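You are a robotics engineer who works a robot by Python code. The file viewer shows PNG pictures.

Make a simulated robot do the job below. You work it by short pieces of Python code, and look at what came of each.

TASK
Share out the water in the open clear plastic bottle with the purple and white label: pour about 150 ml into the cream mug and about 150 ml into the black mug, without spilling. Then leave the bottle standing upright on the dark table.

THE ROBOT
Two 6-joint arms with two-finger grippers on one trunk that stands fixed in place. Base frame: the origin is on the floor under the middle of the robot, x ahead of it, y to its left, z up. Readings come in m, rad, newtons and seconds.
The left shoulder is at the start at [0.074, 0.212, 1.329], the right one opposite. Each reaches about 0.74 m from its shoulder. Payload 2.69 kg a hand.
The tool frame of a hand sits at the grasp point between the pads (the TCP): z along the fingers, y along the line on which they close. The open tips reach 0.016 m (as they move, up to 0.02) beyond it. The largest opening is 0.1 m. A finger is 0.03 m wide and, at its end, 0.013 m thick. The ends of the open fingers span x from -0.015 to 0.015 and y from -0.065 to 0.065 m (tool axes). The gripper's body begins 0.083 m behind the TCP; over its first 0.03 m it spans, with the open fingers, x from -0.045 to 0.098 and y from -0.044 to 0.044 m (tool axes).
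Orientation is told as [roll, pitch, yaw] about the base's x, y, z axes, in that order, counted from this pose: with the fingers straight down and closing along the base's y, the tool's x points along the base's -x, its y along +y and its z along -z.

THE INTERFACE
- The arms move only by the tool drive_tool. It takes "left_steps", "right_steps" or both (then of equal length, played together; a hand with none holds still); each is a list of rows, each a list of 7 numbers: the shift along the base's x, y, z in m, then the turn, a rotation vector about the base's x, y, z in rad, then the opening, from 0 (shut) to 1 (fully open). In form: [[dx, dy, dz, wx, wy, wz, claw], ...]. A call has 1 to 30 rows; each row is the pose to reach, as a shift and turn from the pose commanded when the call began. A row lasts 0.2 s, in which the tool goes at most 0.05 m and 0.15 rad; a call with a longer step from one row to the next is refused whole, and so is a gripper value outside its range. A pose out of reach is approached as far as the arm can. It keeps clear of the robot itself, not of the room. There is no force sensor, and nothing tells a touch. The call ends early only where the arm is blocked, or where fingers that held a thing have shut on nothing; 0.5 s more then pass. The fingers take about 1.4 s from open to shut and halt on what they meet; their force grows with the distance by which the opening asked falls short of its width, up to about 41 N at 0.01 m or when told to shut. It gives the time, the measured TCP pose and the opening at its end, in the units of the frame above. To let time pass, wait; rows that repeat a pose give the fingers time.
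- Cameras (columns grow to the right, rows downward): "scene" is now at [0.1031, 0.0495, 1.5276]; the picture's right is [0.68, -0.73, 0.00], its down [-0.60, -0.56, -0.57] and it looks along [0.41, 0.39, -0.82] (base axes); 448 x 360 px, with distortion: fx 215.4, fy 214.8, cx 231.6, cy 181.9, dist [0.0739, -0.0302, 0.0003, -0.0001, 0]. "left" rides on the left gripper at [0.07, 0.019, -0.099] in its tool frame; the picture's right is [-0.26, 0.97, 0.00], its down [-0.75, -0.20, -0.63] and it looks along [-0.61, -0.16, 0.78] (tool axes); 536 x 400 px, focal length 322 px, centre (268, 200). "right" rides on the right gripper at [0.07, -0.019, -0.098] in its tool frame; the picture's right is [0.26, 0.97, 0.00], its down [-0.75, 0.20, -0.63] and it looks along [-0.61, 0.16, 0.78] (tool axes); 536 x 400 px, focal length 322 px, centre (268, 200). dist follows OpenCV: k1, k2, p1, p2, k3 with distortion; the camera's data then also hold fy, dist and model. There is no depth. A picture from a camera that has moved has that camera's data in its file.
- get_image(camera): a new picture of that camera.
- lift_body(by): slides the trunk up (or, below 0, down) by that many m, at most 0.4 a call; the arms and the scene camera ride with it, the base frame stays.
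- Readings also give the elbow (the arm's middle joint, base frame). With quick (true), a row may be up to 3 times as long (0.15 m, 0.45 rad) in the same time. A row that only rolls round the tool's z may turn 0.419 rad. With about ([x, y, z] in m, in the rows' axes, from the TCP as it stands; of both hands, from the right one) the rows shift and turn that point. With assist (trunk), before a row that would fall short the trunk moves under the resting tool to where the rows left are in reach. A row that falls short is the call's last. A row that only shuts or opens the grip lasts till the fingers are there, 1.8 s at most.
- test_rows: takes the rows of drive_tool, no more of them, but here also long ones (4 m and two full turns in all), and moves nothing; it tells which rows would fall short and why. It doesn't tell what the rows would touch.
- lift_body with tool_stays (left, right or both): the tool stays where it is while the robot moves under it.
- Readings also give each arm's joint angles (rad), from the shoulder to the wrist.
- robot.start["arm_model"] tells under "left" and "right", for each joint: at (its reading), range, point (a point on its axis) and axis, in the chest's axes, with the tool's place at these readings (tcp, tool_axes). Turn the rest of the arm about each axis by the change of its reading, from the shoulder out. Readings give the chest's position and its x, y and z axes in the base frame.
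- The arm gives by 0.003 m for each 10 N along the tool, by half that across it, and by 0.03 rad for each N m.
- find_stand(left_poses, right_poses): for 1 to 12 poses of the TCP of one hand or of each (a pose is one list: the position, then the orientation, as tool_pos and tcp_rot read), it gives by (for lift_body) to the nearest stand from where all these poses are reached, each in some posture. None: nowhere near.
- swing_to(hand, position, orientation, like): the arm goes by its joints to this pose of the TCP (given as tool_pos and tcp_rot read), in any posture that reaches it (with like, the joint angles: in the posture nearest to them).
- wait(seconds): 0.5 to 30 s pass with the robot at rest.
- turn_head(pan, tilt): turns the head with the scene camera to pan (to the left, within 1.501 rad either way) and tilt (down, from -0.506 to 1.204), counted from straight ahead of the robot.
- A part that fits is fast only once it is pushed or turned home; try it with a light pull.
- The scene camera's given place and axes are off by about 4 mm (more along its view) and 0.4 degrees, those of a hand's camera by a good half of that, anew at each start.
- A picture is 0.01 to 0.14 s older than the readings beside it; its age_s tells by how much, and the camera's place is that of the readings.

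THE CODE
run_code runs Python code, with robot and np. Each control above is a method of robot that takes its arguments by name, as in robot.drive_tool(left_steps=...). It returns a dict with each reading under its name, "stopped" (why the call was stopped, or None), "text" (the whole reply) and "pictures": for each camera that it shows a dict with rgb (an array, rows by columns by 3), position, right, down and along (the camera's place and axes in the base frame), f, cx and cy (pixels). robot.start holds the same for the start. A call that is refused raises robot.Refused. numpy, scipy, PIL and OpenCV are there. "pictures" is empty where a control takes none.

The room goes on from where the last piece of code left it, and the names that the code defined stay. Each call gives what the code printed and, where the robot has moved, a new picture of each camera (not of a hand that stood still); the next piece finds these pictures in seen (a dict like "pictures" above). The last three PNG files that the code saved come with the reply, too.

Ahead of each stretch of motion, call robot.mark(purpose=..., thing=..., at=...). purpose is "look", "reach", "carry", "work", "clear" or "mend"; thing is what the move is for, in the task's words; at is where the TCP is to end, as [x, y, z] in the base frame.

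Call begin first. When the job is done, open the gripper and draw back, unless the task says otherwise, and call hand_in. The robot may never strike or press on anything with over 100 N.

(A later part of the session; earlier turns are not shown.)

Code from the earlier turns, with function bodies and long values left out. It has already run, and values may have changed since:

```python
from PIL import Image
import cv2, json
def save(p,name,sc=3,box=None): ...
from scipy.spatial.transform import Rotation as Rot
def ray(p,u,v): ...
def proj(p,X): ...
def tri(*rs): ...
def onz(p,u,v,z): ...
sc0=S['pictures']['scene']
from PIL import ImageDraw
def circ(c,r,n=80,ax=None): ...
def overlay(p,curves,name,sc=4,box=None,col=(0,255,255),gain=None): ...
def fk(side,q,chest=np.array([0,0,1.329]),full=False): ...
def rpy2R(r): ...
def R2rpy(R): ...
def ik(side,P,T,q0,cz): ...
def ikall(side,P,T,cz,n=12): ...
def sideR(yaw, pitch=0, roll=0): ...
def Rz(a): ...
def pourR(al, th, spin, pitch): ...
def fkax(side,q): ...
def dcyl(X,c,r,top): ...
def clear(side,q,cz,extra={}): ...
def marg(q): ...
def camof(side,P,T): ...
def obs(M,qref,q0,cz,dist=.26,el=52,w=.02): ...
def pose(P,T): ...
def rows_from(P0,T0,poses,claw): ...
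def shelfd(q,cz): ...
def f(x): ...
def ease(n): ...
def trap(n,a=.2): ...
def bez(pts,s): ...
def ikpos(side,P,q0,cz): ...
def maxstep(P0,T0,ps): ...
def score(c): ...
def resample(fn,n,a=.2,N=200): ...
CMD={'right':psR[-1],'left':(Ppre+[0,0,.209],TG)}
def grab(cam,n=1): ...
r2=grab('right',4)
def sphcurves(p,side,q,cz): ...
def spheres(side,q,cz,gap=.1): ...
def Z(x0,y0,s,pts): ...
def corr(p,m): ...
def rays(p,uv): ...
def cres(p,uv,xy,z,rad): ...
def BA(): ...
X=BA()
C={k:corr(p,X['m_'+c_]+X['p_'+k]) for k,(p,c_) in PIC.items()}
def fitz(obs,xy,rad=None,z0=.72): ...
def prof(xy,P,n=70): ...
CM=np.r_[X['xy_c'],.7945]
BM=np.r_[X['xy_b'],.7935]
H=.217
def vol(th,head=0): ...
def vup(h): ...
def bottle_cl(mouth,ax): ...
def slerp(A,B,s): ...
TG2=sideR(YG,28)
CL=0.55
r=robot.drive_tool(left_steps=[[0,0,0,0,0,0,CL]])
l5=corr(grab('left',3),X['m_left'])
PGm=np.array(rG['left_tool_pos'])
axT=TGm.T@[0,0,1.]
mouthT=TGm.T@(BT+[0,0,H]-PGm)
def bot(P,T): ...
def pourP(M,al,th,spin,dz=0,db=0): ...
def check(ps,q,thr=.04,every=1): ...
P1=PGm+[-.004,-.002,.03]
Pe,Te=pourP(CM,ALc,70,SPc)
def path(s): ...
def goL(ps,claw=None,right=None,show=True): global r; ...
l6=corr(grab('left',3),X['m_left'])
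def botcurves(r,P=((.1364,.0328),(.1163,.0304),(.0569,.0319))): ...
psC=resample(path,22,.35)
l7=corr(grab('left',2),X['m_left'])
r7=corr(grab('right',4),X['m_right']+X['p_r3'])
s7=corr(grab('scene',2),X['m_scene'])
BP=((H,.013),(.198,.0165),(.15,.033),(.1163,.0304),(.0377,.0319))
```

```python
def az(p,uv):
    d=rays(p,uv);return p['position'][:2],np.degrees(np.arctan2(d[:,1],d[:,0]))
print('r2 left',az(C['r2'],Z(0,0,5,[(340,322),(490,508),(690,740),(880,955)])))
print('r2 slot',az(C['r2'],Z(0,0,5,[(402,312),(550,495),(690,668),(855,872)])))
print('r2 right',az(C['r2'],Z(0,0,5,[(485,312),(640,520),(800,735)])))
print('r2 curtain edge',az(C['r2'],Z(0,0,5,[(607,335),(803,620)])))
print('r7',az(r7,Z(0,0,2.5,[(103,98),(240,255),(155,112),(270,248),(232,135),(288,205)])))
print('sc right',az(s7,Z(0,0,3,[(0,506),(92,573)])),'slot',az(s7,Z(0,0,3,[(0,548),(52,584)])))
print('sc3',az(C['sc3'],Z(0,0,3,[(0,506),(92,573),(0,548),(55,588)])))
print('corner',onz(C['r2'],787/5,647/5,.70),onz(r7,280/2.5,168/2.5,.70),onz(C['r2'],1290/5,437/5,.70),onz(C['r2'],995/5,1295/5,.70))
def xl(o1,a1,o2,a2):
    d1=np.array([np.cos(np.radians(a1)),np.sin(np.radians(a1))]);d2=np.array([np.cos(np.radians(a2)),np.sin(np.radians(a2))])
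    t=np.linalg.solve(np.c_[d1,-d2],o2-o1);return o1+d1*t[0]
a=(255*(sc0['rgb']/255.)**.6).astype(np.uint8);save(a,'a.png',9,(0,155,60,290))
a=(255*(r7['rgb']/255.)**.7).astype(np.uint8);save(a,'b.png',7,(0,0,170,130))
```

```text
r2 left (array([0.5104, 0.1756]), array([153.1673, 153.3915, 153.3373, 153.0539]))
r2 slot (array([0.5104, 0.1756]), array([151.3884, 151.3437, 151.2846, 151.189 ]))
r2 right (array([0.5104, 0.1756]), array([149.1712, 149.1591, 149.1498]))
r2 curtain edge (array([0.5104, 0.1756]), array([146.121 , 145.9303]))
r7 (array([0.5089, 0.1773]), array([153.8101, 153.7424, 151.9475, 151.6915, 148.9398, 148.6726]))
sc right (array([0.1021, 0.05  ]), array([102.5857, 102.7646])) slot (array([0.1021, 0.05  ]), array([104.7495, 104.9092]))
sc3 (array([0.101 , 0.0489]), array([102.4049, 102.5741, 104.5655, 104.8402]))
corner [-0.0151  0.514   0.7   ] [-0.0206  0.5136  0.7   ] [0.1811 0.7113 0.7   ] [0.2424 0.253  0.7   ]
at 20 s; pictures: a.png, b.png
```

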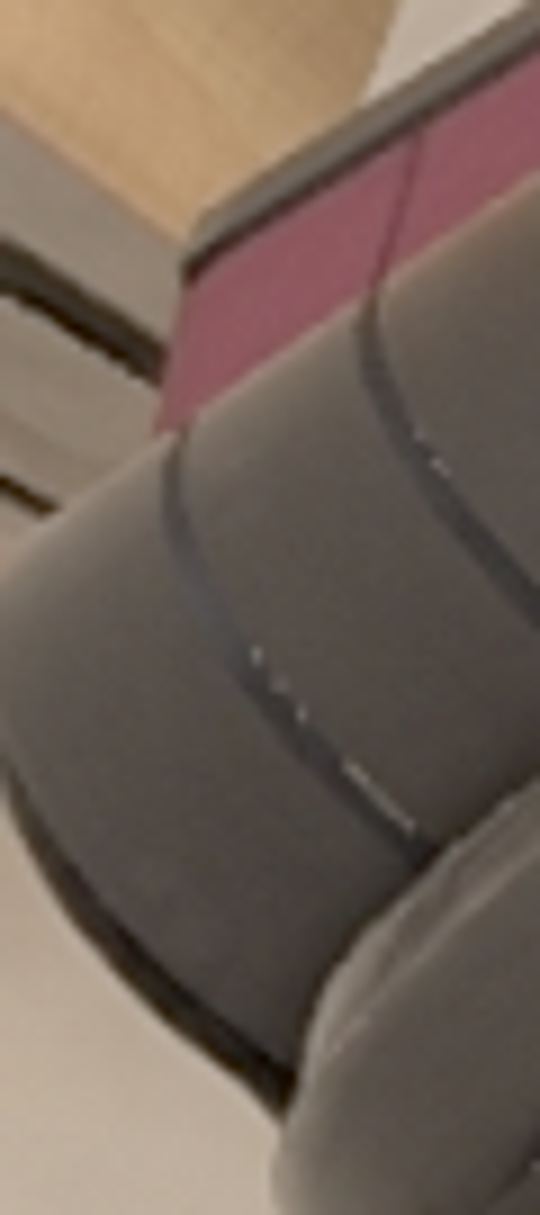

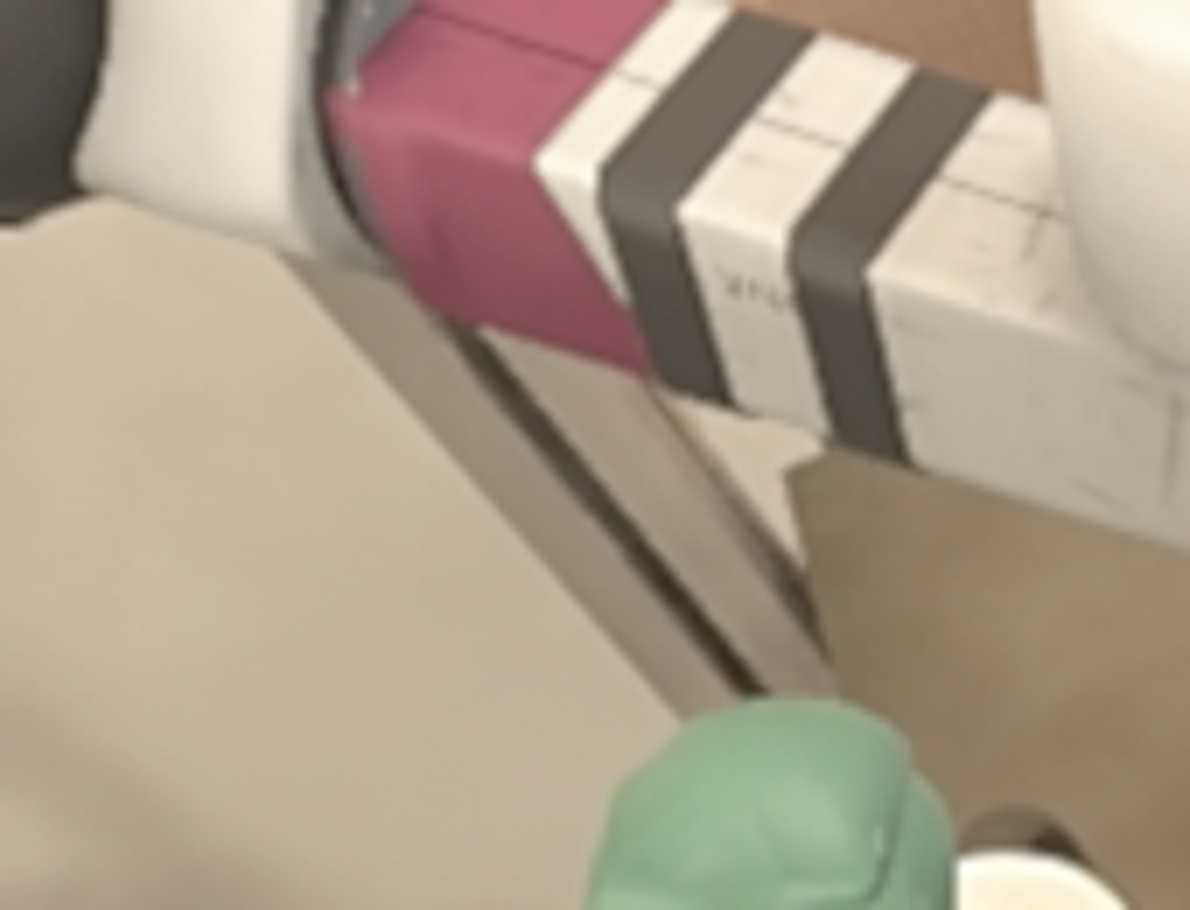

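```python
print('rack foot',onz(C['r3'],95/2.5,660/2.5,0.0),tri(ray(C['r2'],268/5,968/5),ray(C['r3'],47/2.5,432/2.5)))
print(proj(C['r2'],[[-.15,.33,.95],[-.25,.33,.95],[-.05,.35,.9]]))
POST=np.array([-.020,.472])
def dpost(c):
    v=c[:2]-POST;a=np.abs([(v[0]+v[1])*.7071,(v[0]-v[1])*.7071])-.021
    return np.linalg.norm(np.maximum(a,0))
clear0=clear
def clear(side,q,cz):
    o=clear0(side,q,cz);o['post']=min((round(float(dpost(c)-rad),3),n) for n,c,rad in spheres(side,q,cz));return o
CZ=1.1359;print(clear('left',r['left_joint angles'],CZ))
def shift(a,b,box):
    g=lambda p:cv2.cvtColor(p['rgb'],cv2.COLOR_RGB2GRAY).astype(np.float32)
    A,B=g(a),g(b);x0,y0,x1,y1=box;up=lambda z:cv2.resize(z,None,fx=8,fy=8,interpolation=cv2.INTER_CUBIC)
    m=cv2.matchTemplate(up(B[y0-10:y1+10,x0-10:x1+10]),up(A[y0:y1,x0:x1]),cv2.TM_CCOEFF_NORMED);_,v,_,loc=cv2.minMaxLoc(m)
    return np.array(loc)/8-10,round(v,2)
BB=(314,240,338,266)
print('grip->lift',shift(l5,l6,BB),'lift->now',shift(l6,l7,BB))
r=robot.wait(seconds=1.5);l8=corr(grab('left',2),X['m_left']);print('creep',shift(l7,l8,BB),r['left_tool_pos'],r['chest position'],r['chest axes'])
res=[]
for cz in (1.135,1.18,1.22,1.26):
  for al in (-75,-68,-60,-52):
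    for spin in (0,8,16,24):
        q=np.array([-.3,.5,0,1.3,-1.3,-.7,-2.3]);qs=[];cl={};em=0
        for th in (87,78,68):
          P,T=pourP(CM,al,th,spin);q,e=ik('left',P,T,q,cz);qs.append(q);em=max(em,e)
          for k,v in clear('left',q,cz).items():
              if v[0]<cl.get(k,(.06,))[0]: cl[k]=v
        qs=np.array(qs)
        if em<.001 and min(v[0] for k,v in cl.items())>.008: print(cz,al,spin,'marg %.2f'%(min(map(marg,qs))),'q6',qs[:,5].max().round(2),'q4',qs[:,3].min().round(2),cl)
```

```text
rack foot [-0.567   0.0748  0.    ] (array([-0.8861,  0.3713,  0.0474]), [np.float64(0.0009), np.float64(0.0009)])
[[-20.9485 104.6746]
 [-58.2899  93.1268]
 [ 49.5405 126.9317]]
{'cream': (0.025, 'fing'), 'chandle': (0.026, 'hand'), 'black': (0.063, 'fore'), 'bhandle': (0.049, 'fore'), 'yellow': (0.217, 'cam'), 'table': (0.08, 'fing'), 'wall': (0.064, 'upper'), 'post': (0.003, 'upper')}
grip->lift (array([ 0.  , -0.25]), 0.96) lift->now (array([ 0.125, -0.375]), 0.67)
creep (array([0., 0.]), 1.0) [0.415, 0.5757, 0.8251] [0.0013, 0.0, 1.1393] [[1.0, -0.0004, -0.0009], [0.0004, 1.0, -0.0008], [0.0009, 0.0008, 1.0]]
1.18 -75 0 marg 0.86 q6 -0.51 q4 1.13 {'cream': (0.009, 'cam'), 'chandle': (0.012, 'fing'), 'black': (0.048, 'wrist'), 'bhandle': (0.041, 'wrist'), 'post': (0.01, 'upper')}
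1.18 -68 0 marg 0.77 q6 -0.63 q4 1.2 {'cream': (0.009, 'cam'), 'chandle': (0.009, 'fing'), 'black': (0.034, 'wrist'), 'bhandle': (0.013, 'fore'), 'post': (0.026, 'upper')}
1.18 -68 8 marg 0.46 q6 -0.57 q4 1.32 {'cream': (0.017, 'cam'), 'chandle': (0.016, 'fing'), 'black': (0.041, 'fore'), 'bhandle': (0.019, 'fore'), 'post': (0.019, 'upper')}
1.18 -68 16 marg 0.10 q6 -0.57 q4 1.44 {'cream': (0.025, 'cam'), 'chandle': (0.022, 'fing'), 'black': (0.038, 'fore'), 'bhandle': (0.026, 'fore'), 'post': (0.013, 'upper')}
1.18 -60 16 marg 0.01 q6 -0.75 q4 1.51 {'cream': (0.025, 'cam'), 'chandle': (0.018, 'fing'), 'black': (0.014, 'fore'), 'bhandle': (0.016, 'fore'), 'post': (0.03, 'upper')}
1.22 -75 0 marg 0.87 q6 -0.52 q4 0.91 {'cream': (0.009, 'cam'), 'chandle': (0.012, 'fing'), 'black': (0.045, 'wrist'), 'bhandle': (0.041, 'wrist'), 'post': (0.028, 'upper')}
1.22 -75 8 marg 0.90 q6 -0.38 q4 1.03 {'cream': (0.017, 'cam'), 'chandle': (0.018, 'fing'), 'bhandle': (0.059, 'wrist'), 'post': (0.016, 'upper')}
1.22 -75 16 marg 0.55 q6 -0.28 q4 1.13 {'cream': (0.025, 'cam'), 'chandle': (0.025, 'fing'), 'post': (0.011, 'upper')}
1.22 -68 0 marg 0.92 q6 -0.62 q4 0.97 {'cream': (0.009, 'cam'), 'chandle': (0.009, 'fing'), 'black': (0.032, 'wrist'), 'bhandle': (0.024, 'wrist'), 'post': (0.04, 'upper')}
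1.22 -68 8 marg 0.71 q6 -0.51 q4 1.11 {'cream': (0.017, 'cam'), 'chandle': (0.016, 'fing'), 'black': (0.049, 'wrist'), 'bhandle': (0.031, 'fore'), 'post': (0.03, 'upper')}
1.22 -68 16 marg 0.34 q6 -0.45 q4 1.22 {'cream': (0.025, 'cam'), 'chandle': (0.022, 'fing'), 'black': (0.05, 'fore'), 'bhandle': (0.035, 'fore'), 'post': (0.026, 'upper')}
1.22 -60 16 marg 0.20 q6 -0.64 q4 1.3 {'cream': (0.025, 'cam'), 'chandle': (0.018, 'fing'), 'black': (0.021, 'fore'), 'bhandle': (0.019, 'fore'), 'post': (0.043, 'upper')}
1.26 -75 0 marg 0.56 q6 -0.58 q4 0.6 {'cream': (0.009, 'cam'), 'chandle': (0.012, 'fing'), 'black': (0.043, 'wrist'), 'bhandle': (0.038, 'wrist'), 'post': (0.05, 'fore')}
1.26 -75 8 marg 0.76 q6 -0.41 q4 0.79 {'cream': (0.017, 'cam'), 'chandle': (0.018, 'fing'), 'post': (0.036, 'fore')}
1.26 -75 16 marg 0.87 q6 -0.25 q4 0.91 {'cream': (0.025, 'cam'), 'chandle': (0.025, 'fing'), 'post': (0.025, 'upper')}
1.26 -75 24 marg 0.41 q6 -0.15 q4 1.0 {'cream': (0.032, 'cam'), 'chandle': (0.031, 'fing'), 'post': (0.025, 'upper')}
1.26 -68 0 marg 0.65 q6 -0.64 q4 0.68 {'cream': (0.009, 'cam'), 'chandle': (0.009, 'fing'), 'black': (0.029, 'wrist'), 'bhandle': (0.028, 'wrist')}
1.26 -68 8 marg 0.82 q6 -0.5 q4 0.86 {'cream': (0.017, 'cam'), 'chandle': (0.016, 'fing'), 'black': (0.053, 'wrist'), 'bhandle': (0.045, 'fore'), 'post': (0.046, 'upper')}
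1.26 -68 16 marg 0.64 q6 -0.38 q4 0.98 {'cream': (0.025, 'cam'), 'chandle': (0.022, 'fing'), 'bhandle': (0.049, 'fore'), 'post': (0.037, 'upper')}
1.26 -68 24 marg 0.20 q6 -0.35 q4 1.1 {'cream': (0.032, 'cam'), 'chandle': (0.026, 'fing'), 'bhandle': (0.054, 'fore'), 'post': (0.037, 'upper')}
1.26 -60 8 marg 0.77 q6 -0.63 q4 0.92 {'cream': (0.017, 'cam'), 'chandle': (0.015, 'fing'), 'black': (0.031, 'fore'), 'bhandle': (0.015, 'fore')}
1.26 -60 16 marg 0.45 q6 -0.55 q4 1.06 {'cream': (0.025, 'cam'), 'chandle': (0.018, 'fing'), 'black': (0.033, 'fore'), 'bhandle': (0.027, 'fore'), 'post': (0.054, 'upper')}
1.26 -60 24 marg 0.09 q6 -0.54 q4 1.19 {'cream': (0.032, 'cam'), 'chandle': (0.022, 'fing'), 'black': (0.04, 'fore'), 'bhandle': (0.044, 'fore'), 'post': (0.05, 'upper')}
1.26 -52 16 marg 0.34 q6 -0.72 q4 1.11 {'cream': (0.025, 'cam'), 'chandle': (0.015, 'fing'), 'black': (0.012, 'fore'), 'bhandle': (0.021, 'fore')}
1.26 -52 24 marg 0.04 q6 -0.72 q4 1.24 {'cream': (0.032, 'cam'), 'chandle': (0.02, 'fing'), 'black': (0.03, 'fore'), 'bhandle': (0.043, 'fore')}
at 22 s; pictures: scene, left
```

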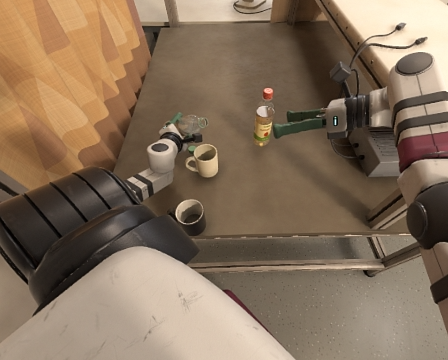

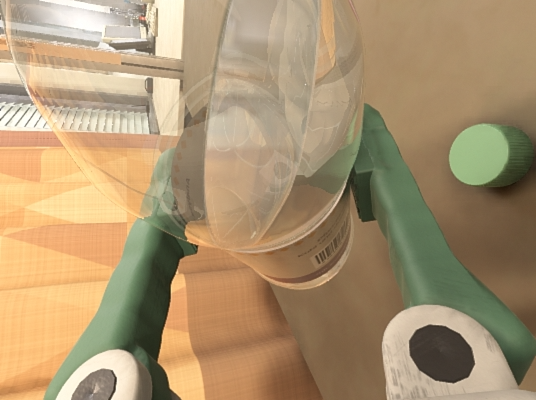

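```python
Pn=np.array(r['left_tool_pos']);Tn=rpy2R(r['left_tcp_rot']);q=np.array(r['left_joint angles'])
for cz in (1.139,1.15,1.17,1.2,1.23):
    q,e=ik('left',Pn,Tn,q,cz);print(cz,q.round(2),e.round(4),{k:v for k,v in clear('left',q,cz).items() if v[0]<.06})
for al in (-100,-92,-85,-78):
    for spin in (0,8,16):
        cz=1.23;q=np.array([-.8,.5,0,1.5,-2,-.6,-1.7]);qs=[];cl={};em=0
        for th in (94,85,76):
          P,T=pourP(BM,al,th,spin);q,e=ik('left',P,T,q,cz);qs.append(q);em=max(em,e)
          for k,v in list(clear('left',q,cz).items())+[('B'+k,(v,'')) for k,v in bottle_cl(*bot(P,T)).items()]:
              if v[0]<cl.get(k,(.08,))[0]: cl[k]=v
        qs=np.array(qs)
        print(al,spin,'e %.3f marg %.2f'%(em,min(map(marg,qs))),qs[1].round(2),cl)
r8=corr(grab('right',4),X['m_right']+X['p_r3']);s8=corr(grab('scene',4),X['m_scene'])
overlay(r8,botcurves(r,BP)+[circ(CM,.0378)],'a.png',7,(220,0,380,170));overlay(s8,botcurves(r,BP)+[circ(CM,.0378)],'b.png',14,(160,105,230,185))
```

```text
1.139 [-0.25  0.73  0.    1.47 -0.73 -0.46 -2.58] 0.0 {'cream': (0.024, 'fing'), 'chandle': (0.025, 'hand'), 'bhandle': (0.049, 'fore'), 'post': (0.007, 'upper')}
1.15 [-0.23  0.71  0.    1.41 -0.81 -0.43 -2.5 ] 0.0 {'cream': (0.024, 'fing'), 'chandle': (0.025, 'hand'), 'bhandle': (0.052, 'fore'), 'post': (0.012, 'upper')}
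1.17 [-0.21  0.69  0.    1.3  -0.99 -0.37 -2.33] 0.0 {'cream': (0.024, 'fing'), 'chandle': (0.025, 'hand'), 'bhandle': (0.058, 'fore'), 'post': (0.019, 'upper')}
1.2 [-0.17  0.68  0.    1.13 -1.36 -0.3  -1.96] 0.0 {'cream': (0.024, 'fing'), 'chandle': (0.025, 'hand'), 'post': (0.028, 'upper')}
1.23 [-0.12  0.68  0.    0.97 -1.74 -0.29 -1.57] 0.0 {'cream': (0.024, 'fing'), 'chandle': (0.025, 'hand'), 'post': (0.038, 'upper')}
-100 0 e 0.000 marg 0.30 [-0.65  0.59  0.    1.27 -2.55 -0.8  -1.33] {'chandle': (0.077, 'fing'), 'black': (0.008, 'cam'), 'bhandle': (0.016, 'fing'), 'wall': (0.05, 'fore'), 'post': (-0.015, 'fore'), 'Bchandle': (0.054, ''), 'Bblack': (0.02, ''), 'Bbhandle': (0.027, ''), 'table': (0.065, 'fing'), 'Btable': (0.067, '')}
-100 8 e 0.000 marg 0.35 [-0.7   0.64  0.    1.4  -2.48 -0.63 -1.44] {'black': (0.016, 'cam'), 'bhandle': (0.021, 'fing'), 'wall': (0.046, 'fore'), 'post': (-0.02, 'fore'), 'Bchandle': (0.054, ''), 'Bblack': (0.02, ''), 'Bbhandle': (0.027, ''), 'table': (0.065, 'fing'), 'Btable': (0.067, '')}
-100 16 e 0.000 marg 0.40 [-0.74  0.68  0.    1.5  -2.36 -0.46 -1.59] {'black': (0.024, 'cam'), 'bhandle': (0.027, 'fing'), 'wall': (0.04, 'fore'), 'post': (-0.029, 'fore'), 'Bchandle': (0.054, ''), 'Bblack': (0.02, ''), 'Bbhandle': (0.027, ''), 'table': (0.066, 'fing'), 'Btable': (0.067, '')}
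-92 0 e 0.000 marg 0.46 [-0.68  0.51  0.    1.3  -2.41 -0.82 -1.48] {'black': (0.008, 'cam'), 'bhandle': (0.013, 'fing'), 'wall': (0.068, 'fore'), 'post': (0.002, 'fore'), 'Bblack': (0.019, ''), 'Bbhandle': (0.022, ''), 'table': (0.065, 'fing'), 'Bchandle': (0.079, ''), 'Btable': (0.066, '')}
-92 8 e 0.000 marg 0.41 [-0.74  0.55  0.    1.42 -2.31 -0.65 -1.62] {'black': (0.016, 'cam'), 'bhandle': (0.019, 'fing'), 'wall': (0.064, 'fore'), 'post': (-0.003, 'fore'), 'Bblack': (0.019, ''), 'Bbhandle': (0.022, ''), 'table': (0.065, 'fing'), 'Bchandle': (0.079, ''), 'Btable': (0.066, '')}
-92 16 e 0.000 marg 0.36 [-0.78  0.59  0.    1.52 -2.16 -0.5  -1.81] {'black': (0.024, 'cam'), 'bhandle': (0.025, 'fing'), 'wall': (0.06, 'fore'), 'post': (-0.009, 'fore'), 'Bblack': (0.019, ''), 'Bbhandle': (0.022, ''), 'table': (0.066, 'fing'), 'Bchandle': (0.079, ''), 'Btable': (0.066, '')}
-85 0 e 0.000 marg 0.43 [-0.71  0.44  0.    1.33 -2.29 -0.84 -1.61] {'black': (0.008, 'cam'), 'bhandle': (0.013, 'fing'), 'post': (0.021, 'fore'), 'Bblack': (0.019, ''), 'Bbhandle': (0.019, ''), 'table': (0.065, 'fing'), 'Btable': (0.066, '')}
-85 8 e 0.000 marg 0.38 [-0.76  0.47  0.    1.45 -2.19 -0.68 -1.77] {'black': (0.016, 'cam'), 'bhandle': (0.019, 'fing'), 'post': (0.018, 'fore'), 'Bblack': (0.019, ''), 'Bbhandle': (0.019, ''), 'table': (0.065, 'fing'), 'Btable': (0.066, '')}
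-85 16 e 0.000 marg 0.34 [-0.81  0.5   0.    1.55 -2.02 -0.54 -1.99] {'black': (0.024, 'cam'), 'bhandle': (0.023, 'fing'), 'post': (0.014, 'fore'), 'Bblack': (0.019, ''), 'Bbhandle': (0.019, ''), 'table': (0.066, 'fing'), 'Btable': (0.066, '')}
-78 0 e 0.000 marg 0.41 [-0.73  0.37  0.    1.35 -2.2  -0.87 -1.73] {'black': (0.008, 'cam'), 'bhandle': (0.015, 'fing'), 'post': (0.044, 'fore'), 'Bblack': (0.02, ''), 'Bbhandle': (0.016, ''), 'table': (0.065, 'fing'), 'Btable': (0.066, '')}
-78 8 e 0.000 marg 0.36 [-0.78  0.39  0.    1.47 -2.08 -0.72 -1.9 ] {'black': (0.016, 'cam'), 'bhandle': (0.018, 'fing'), 'post': (0.042, 'fore'), 'Bblack': (0.019, ''), 'Bbhandle': (0.016, ''), 'table': (0.065, 'fing'), 'Btable': (0.066, '')}
-78 16 e 0.000 marg 0.32 [-0.82  0.4   0.    1.58 -1.9  -0.59 -2.14] {'black': (0.024, 'cam'), 'bhandle': (0.021, 'fing'), 'post': (0.042, 'fore'), 'Bblack': (0.019, ''), 'Bbhandle': (0.016, ''), 'table': (0.066, 'fing'), 'Btable': (0.066, '')}
at 22 s; pictures: a.png, b.png
```

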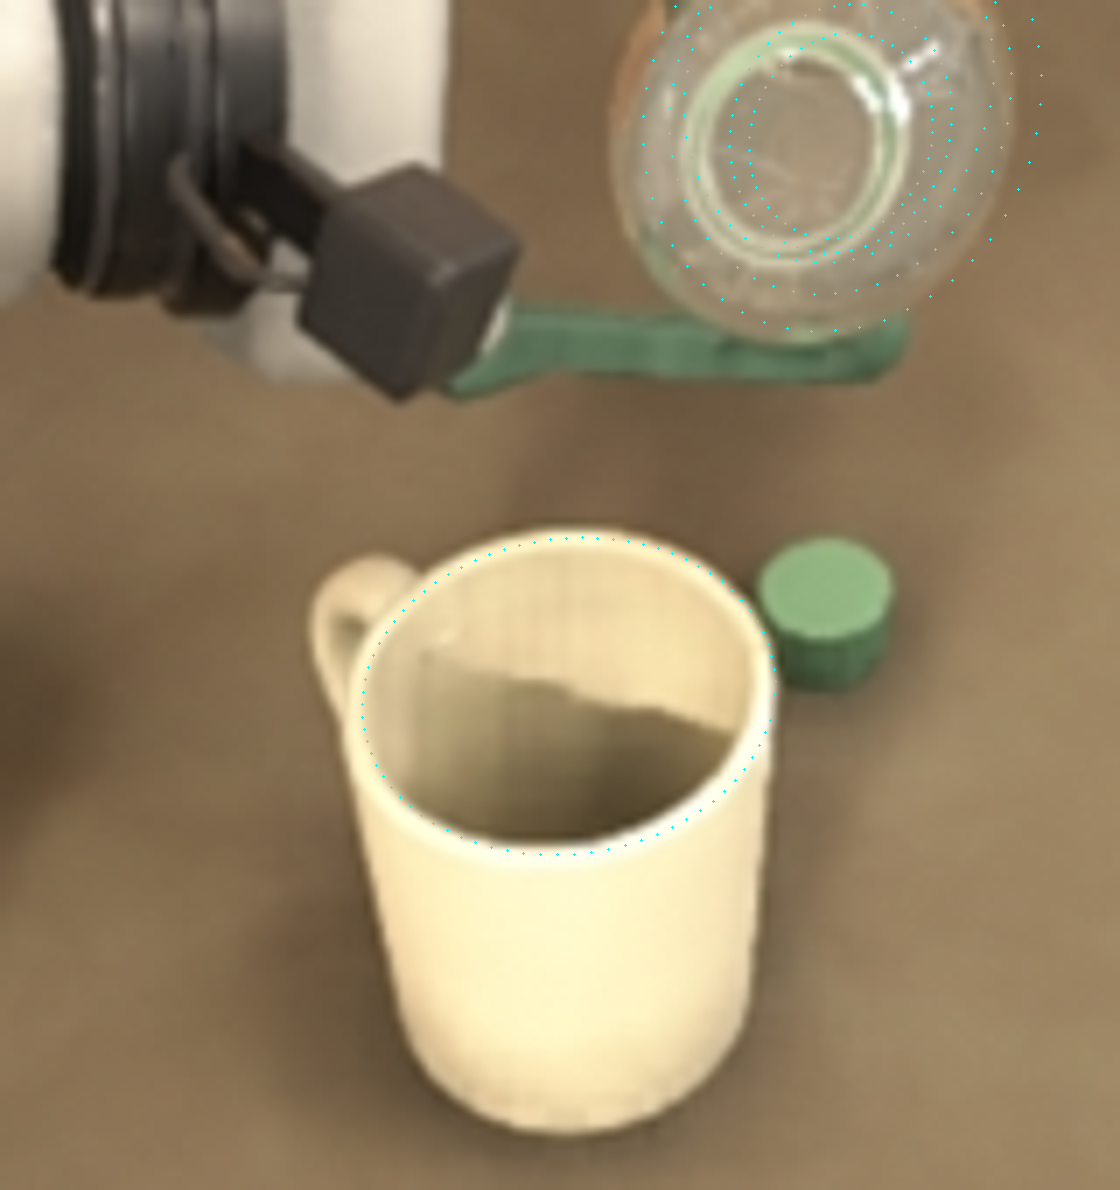

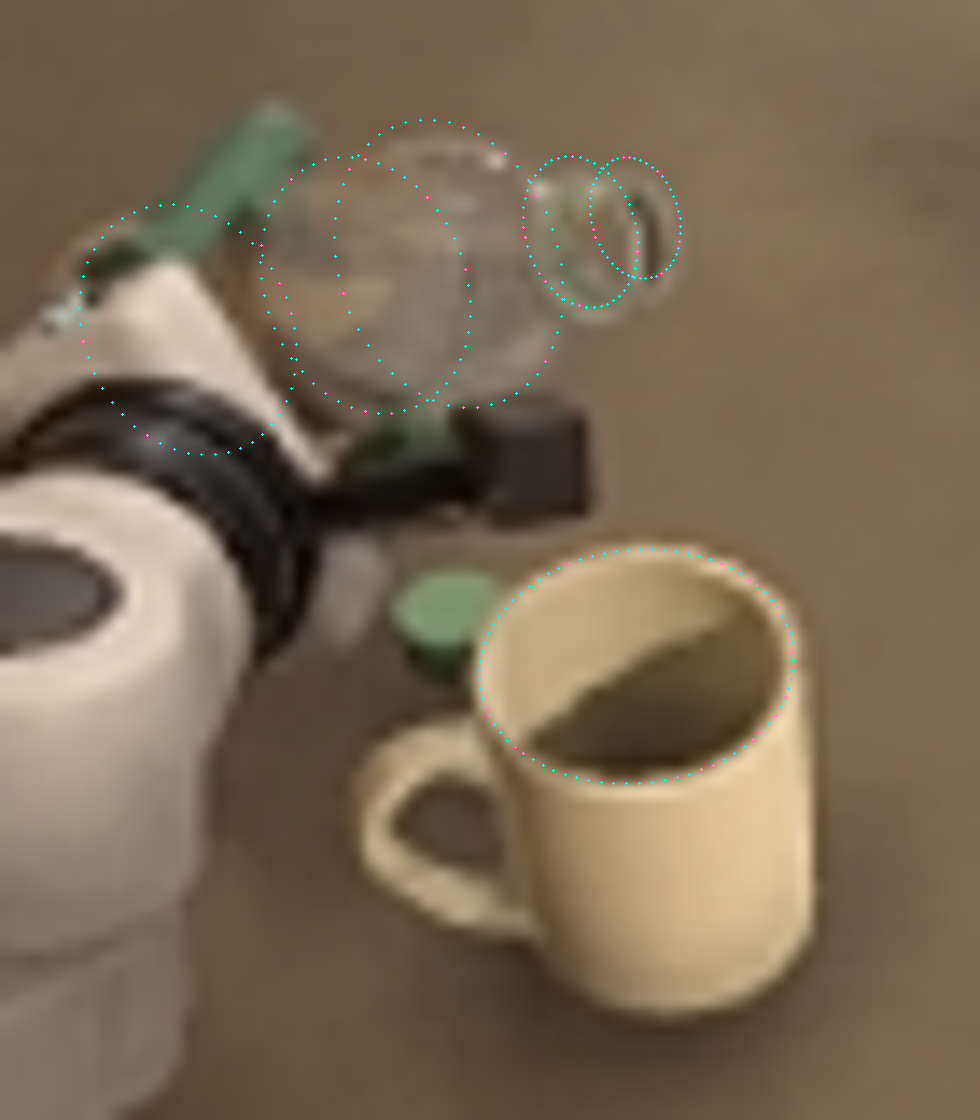

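```python
Ry=Rot.from_rotvec([0,np.radians(2),0]).as_matrix();axT=Ry@axT;mouthT=Ry@mouthT;pitch=30;print(axT,mouthT)
robot.mark(purpose='mend',thing='the left elbow, clear of the post, with the bottle held still',at=[float(x) for x in Pn])
r=robot.lift_body(by=0.09,tool_stays='left');print(r['text'])
CZ=r['chest position'][2];print(clear('left',r['left_joint angles'],CZ))
```

```text
[ 0.866   0.0028 -0.5001] [ 0.104  -0.0002 -0.0615]
clock: 23.9
left_tool_pos: [0.4149, 0.5762, 0.8249]
left_tcp_rot: [-1.212, 0.475, 2.371]
left_finger_gap: 0.0583
left_joint angles: [-0.138, 0.677, 0.0, 1.002, -1.677, -0.288, -1.634]
left_elbow: [0.0595, 0.3941, 0.9998]
right_tool_pos: [0.4747, 0.2275, 1.0943]
right_tcp_rot: [-0.696, 0.985, -1.916]
right_finger_gap: 0.1
right_joint angles: [1.532, -0.251, 0.0, 0.382, 1.346, -1.496, 2.213]
right_elbow: [0.3336, -0.0577, 1.2199]
trunk travel left (down, up): [-0.784, 0.156]
chest position: [0.0013, 0.0008, 1.2255]
chest axes: [[1.0, 0.0, -0.0006], [0.0, 1.0, -0.0011], [0.0006, 0.0011, 1.0]]
head pan, tilt: [0.75, 0.969]
{'cream': (0.024, 'fing'), 'chandle': (0.026, 'hand'), 'black': (0.103, 'wrist'), 'bhandle': (0.093, 'fore'), 'yellow': (0.216, 'cam'), 'table': (0.079, 'fing'), 'wall': (0.09, 'upper'), 'post': (0.035, 'upper')}
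at 24 s; pictures: scene, right
```

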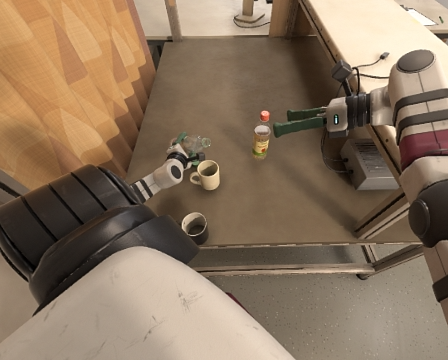

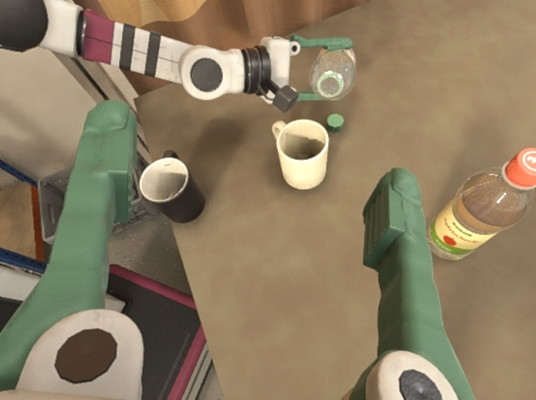

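```python
CMD['left']=(np.array(r['left_tool_pos']),rpy2R(r['left_tcp_rot']))
ALc,SPc=-69,8
Pe,Te=pourP(CM,ALc,72,SPc);P0,T0=CMD['left']
ps=[(bez([P0,(P0+Pe)/2+[0,.003,.004],Pe],s),slerp(T0,Te,s)) for s in ease(10)]
q=check(ps,r['left_joint angles'],.045)
pp=[pourP(CM,ALc,t,SPc) for t in (76,80,84,88)];check(pp,q,.045)
print(robot.test_rows(left_steps=rows_from(P0,T0,ps+pp,CL))['text'])
```

```text
0 [0.413 0.576 0.825] tilt 57 [-0.14  0.67  1.   -1.67 -0.29 -1.65] e0.000 {'cream': (0.024, 'fing'), 'chandle': (0.025, 'hand'), 'post': (0.036, 'upper')} {'cream': 0.04}
1 [0.409 0.576 0.825] tilt 58 [-0.15  0.66  1.01 -1.62 -0.31 -1.72] e0.000 {'cream': (0.026, 'fing'), 'chandle': (0.025, 'fing'), 'post': (0.035, 'upper')} {'cream': 0.039}
2 [0.402 0.576 0.824] tilt 60 [-0.16  0.65  1.03 -1.56 -0.34 -1.82] e0.000 {'cream': (0.027, 'fing'), 'chandle': (0.022, 'fing'), 'post': (0.035, 'upper')} {'cream': 0.037}
3 [0.395 0.576 0.824] tilt 62 [-0.18  0.63  1.05 -1.51 -0.37 -1.91] e0.000 {'cream': (0.03, 'fing'), 'chandle': (0.02, 'fing'), 'post': (0.034, 'upper')} {'cream': 0.034}
4 [0.386 0.575 0.822] tilt 64 [-0.2   0.61  1.07 -1.47 -0.41 -2.  ] e0.000 {'cream': (0.033, 'fing'), 'chandle': (0.018, 'fing'), 'post': (0.034, 'upper')} {'cream': 0.031}
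5 [0.378 0.575 0.821] tilt 67 [-0.21  0.59  1.09 -1.44 -0.45 -2.07] e0.000 {'cream': (0.037, 'fing'), 'chandle': (0.016, 'fing'), 'post': (0.034, 'upper')} {'cream': 0.028, 'chandle': 0.044}
6 [0.37  0.574 0.819] tilt 69 [-0.22  0.58  1.1  -1.43 -0.49 -2.12] e0.000 {'cream': (0.036, 'cam'), 'chandle': (0.016, 'fing'), 'post': (0.035, 'upper')} {'cream': 0.025, 'chandle': 0.038}
7 [0.363 0.573 0.818] tilt 71 [-0.23  0.56  1.11 -1.43 -0.52 -2.15] e0.000 {'cream': (0.032, 'cam'), 'chandle': (0.016, 'fing'), 'bhandle': (0.039, 'fore'), 'post': (0.036, 'upper')} {'cream': 0.022, 'chandle': 0.033}
8 [0.359 0.572 0.816] tilt 72 [-0.24  0.55  1.11 -1.43 -0.54 -2.18] e0.000 {'cream': (0.03, 'cam'), 'chandle': (0.017, 'fing'), 'bhandle': (0.035, 'fore'), 'post': (0.037, 'upper')} {'cream': 0.021, 'chandle': 0.029}
9 [0.357 0.572 0.816] tilt 72 [-0.24  0.55  1.11 -1.43 -0.54 -2.18] e0.000 {'cream': (0.029, 'cam'), 'chandle': (0.017, 'fing'), 'bhandle': (0.033, 'fore'), 'post': (0.037, 'upper')} {'cream': 0.02, 'chandle': 0.028}
0 [0.356 0.574 0.817] tilt 76 [-0.23  0.55  1.09 -1.49 -0.57 -2.19] e0.000 {'cream': (0.022, 'cam'), 'chandle': (0.019, 'fing'), 'bhandle': (0.032, 'fore'), 'post': (0.039, 'upper')} {'cream': 0.02, 'chandle': 0.027}
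1 [0.356 0.576 0.821] tilt 80 [-0.23  0.55  1.07 -1.52 -0.61 -2.21] e0.000 {'cream': (0.018, 'cam'), 'chandle': (0.023, 'fing'), 'bhandle': (0.031, 'fore'), 'post': (0.04, 'upper')} {'cream': 0.021, 'chandle': 0.029}
2 [0.355 0.577 0.827] tilt 84 [-0.22  0.54  1.07 -1.55 -0.64 -2.25] e0.000 {'cream': (0.015, 'cam'), 'chandle': (0.026, 'fing'), 'bhandle': (0.03, 'fore'), 'post': (0.041, 'upper')} {'cream': 0.021, 'chandle': 0.03}
3 [0.355 0.577 0.833] tilt 88 [-0.22  0.54  1.07 -1.57 -0.67 -2.3 ] e0.000 {'cream': (0.014, 'cam'), 'chandle': (0.03, 'cam'), 'bhandle': (0.03, 'fore'), 'post': (0.041, 'upper')} {'cream': 0.022, 'chandle': 0.032}
every row is in reach
at 24 s; pictures: scene
```

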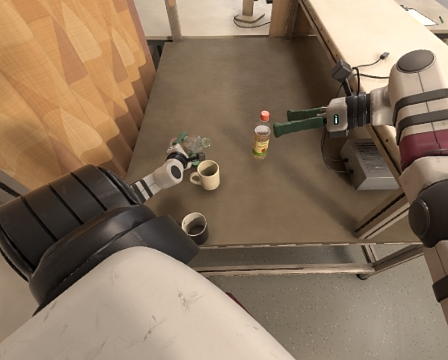

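```python
sph0=spheres
def spheres(side,q,cz):
    o=sph0(side,q,cz);P,T=fk(side,q,np.array([0,0,cz]))
    for x in (-.035,.025):
        for y in (-.036,.036):
            for z in (-.093,-.125): o.append(('corner',P+T@[x,y,z],.012))
    return o
check(ps[4::2],r['left_joint angles'],.03)
robot.mark(purpose='carry',thing='the bottle, to the cream mug',at=[float(x) for x in Pe])
goL(ps)
def views(M,n=4,extra=[],sz=40):
    global rv,sv
    rv=corr(grab('right',n),X['m_right']);sv=corr(grab('scene',n),X['m_scene'])
    u,v=proj(rv,M)[0].astype(int);overlay(rv,botcurves(r,BP[:2])+[circ(M,.0378)]+extra,'a.png',12,(u-sz,v-sz-10,u+sz,v+sz))
    u,v=proj(sv,M)[0].astype(int);overlay(sv,botcurves(r,BP[:2])+[circ(M,.0378)]+extra,'b.png',14,(u-40,v-35,u+25,v+25))
views(CM);rE=rv;print(r['chest position'],shift(l8,seen['left'],BB))
```

```text
0 [0.386 0.575 0.822] tilt 64 [-0.2   0.61  1.07 -1.47 -0.41 -2.  ] e0.000 {'chandle': (0.018, 'fing')} {}
1 [0.37  0.574 0.819] tilt 69 [-0.22  0.58  1.1  -1.43 -0.49 -2.12] e0.000 {'chandle': (0.016, 'fing')} {'cream': 0.025}
2 [0.359 0.572 0.816] tilt 72 [-0.24  0.55  1.11 -1.43 -0.54 -2.18] e0.000 {'chandle': (0.017, 'fing')} {'cream': 0.021, 'chandle': 0.029}
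t 26.4 stopped None err [-0.0017 -0.001   0.0008] [ 0.0048 -0.0028 -0.0042] gap 0.0588 tilt 72.36 mouth [0.395  0.4629 0.8541] [-0.244, 0.548, 0.0, 1.105, -1.466, -0.545, -2.15]
[0.0013, 0.0016, 1.229] (array([0., 0.]), 0.81)
at 26 s; pictures: scene, left, a.png, b.png
```

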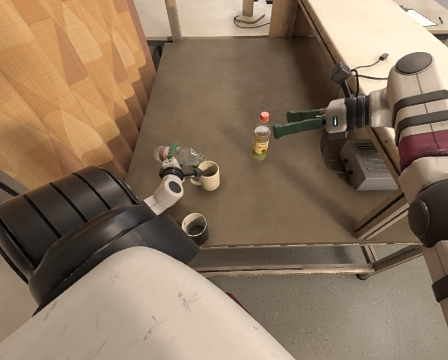

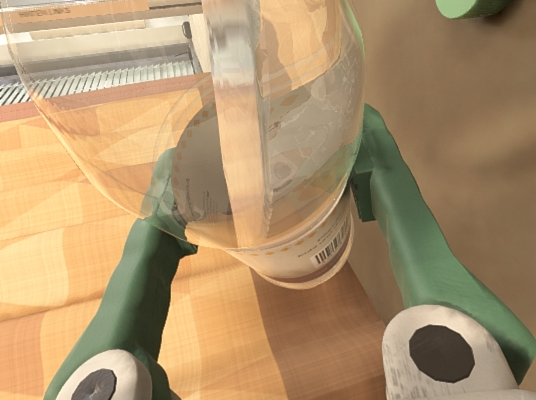

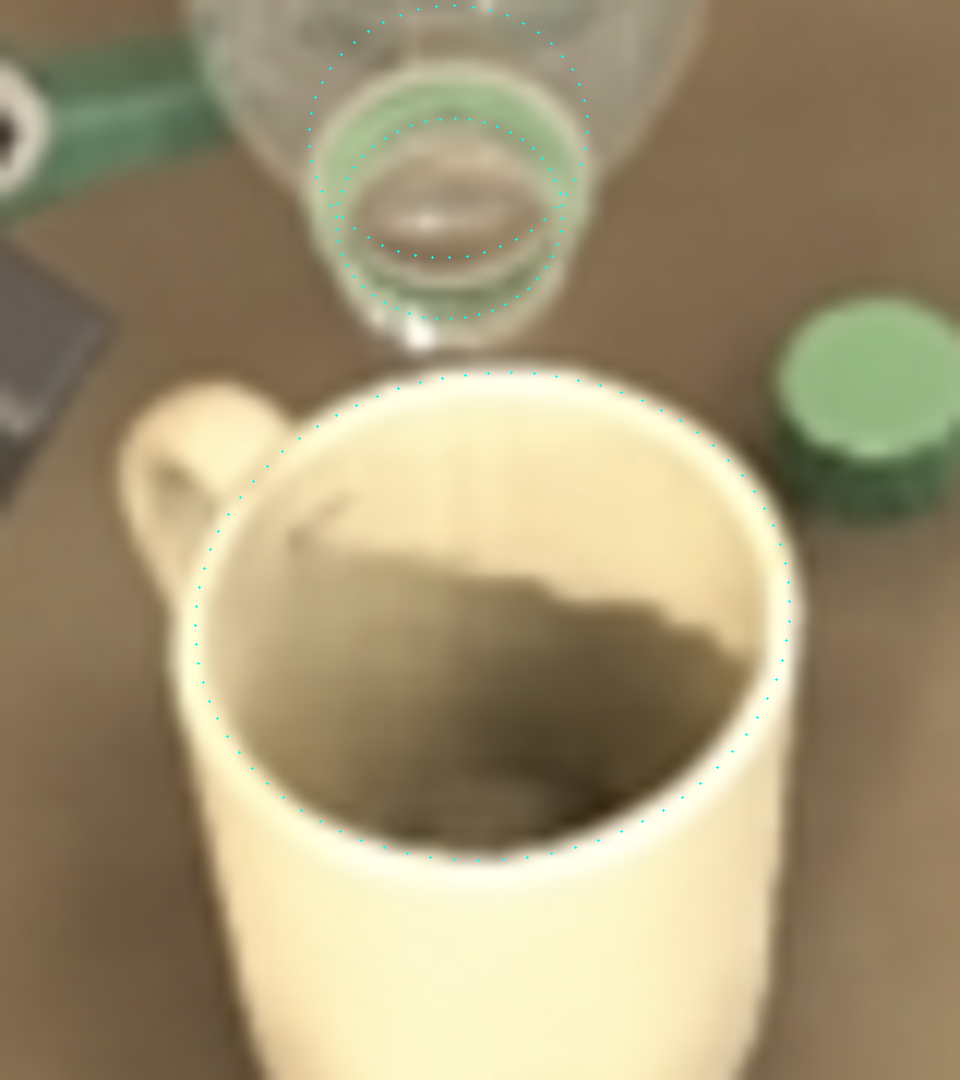

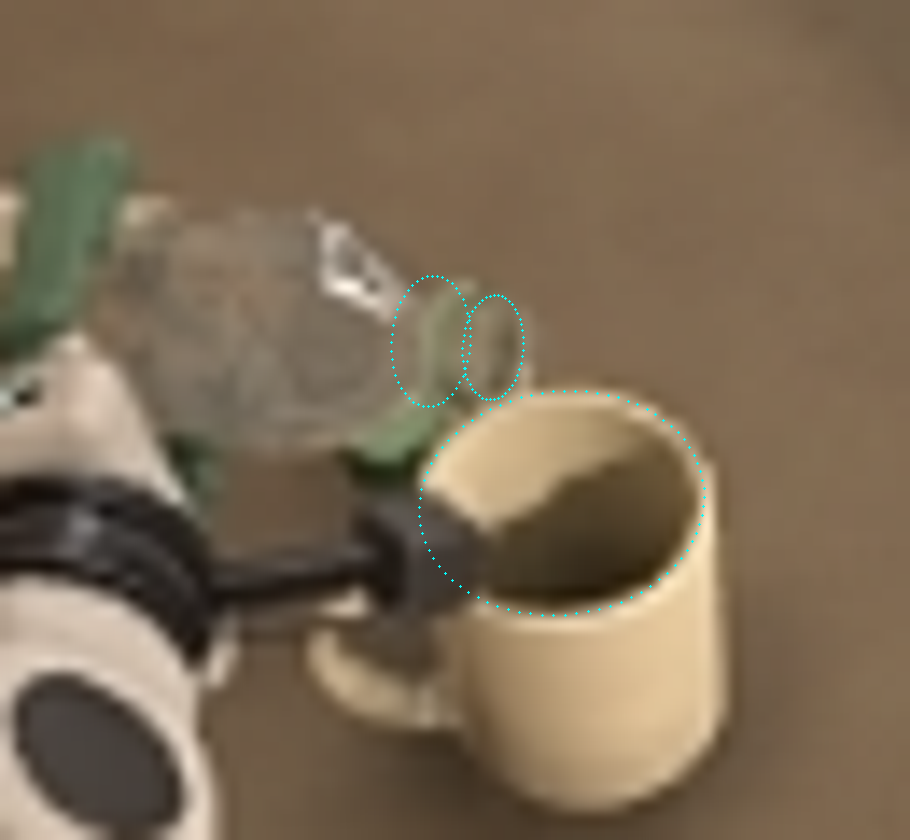

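```python
OFF=np.array([.0025,.001,0.])
def pp_c(th): P,T=pourP(CM,ALc,th,SPc,db=-.002);return P+OFF,T
def tilt_of(r): return float(np.degrees(np.arccos(bot(np.array(r['left_tool_pos']),rpy2R(r['left_tcp_rot']))[1][2])))
LOG=[]
def rec():
    LOG.append(dict(t=r['clock'],th=tilt_of(r),R=robot.get_image(camera='right')['pictures']['right'],S=robot.get_image(camera='scene')['pictures']['scene']))
def sheet(fr,M,name,cam='R',sz=32,sc=5,cols=4):
    ims=[]
    for f_ in fr:
        u,v=proj(f_[cam],M)[0].astype(int);im=Image.fromarray(f_[cam]['rgb']).crop((u-sz,v-sz-8,u+sz,v+sz)).resize((2*sz*sc,(2*sz+8)*sc),Image.BICUBIC)
        ImageDraw.Draw(im).text((3,3),'%.1f s %.1f'%(f_['t'],f_['th']),fill=(255,255,255));ims.append(im)
    W,Hh=ims[0].size;o=Image.new('RGB',(W*cols,Hh*((len(ims)+cols-1)//cols)))
    for i,im in enumerate(ims): o.paste(im,(W*(i%cols),Hh*(i//cols)))
    o.save(name)
robot.mark(purpose='work',thing='pour about 150 ml into the cream mug',at=[float(x) for x in pp_c(84.5)[0]])
goL([pp_c(t) for t in (72.6,74,75.7,77.4,79,80.3,81.4,82.3,83.1,83.8,84.3,84.5)]);rec()
if not r['stopped']:
    for i in range(4):
        r=robot.wait(seconds=.5);rec()
    goL([pp_c(t) for t in (83,81,79.8,79.5)]);rec()
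sheet(LOG,CM,'a.png',cols=3,sc=6);sheet(LOG,CM,'b.png','S',sz=22,sc=8,cols=3)
```

```text
t 28.9 stopped None err [-0.0023  0.0001  0.0011] [ 0.0008 -0.0036 -0.0033] gap 0.0588 tilt 84.63 mouth [0.3977 0.4633 0.8406] [-0.216, 0.539, 0.0, 1.051, -1.583, -0.644, -2.232]
t 32.2 stopped None err [-0.0011  0.      0.0001] [ 0.0005  0.0002 -0.0036] gap 0.0585 tilt 79.69 mouth [0.3989 0.4632 0.8425] [-0.22, 0.539, 0.0, 1.059, -1.545, -0.604, -2.194]
at 32 s; pictures: scene, left, a.png, b.png
```

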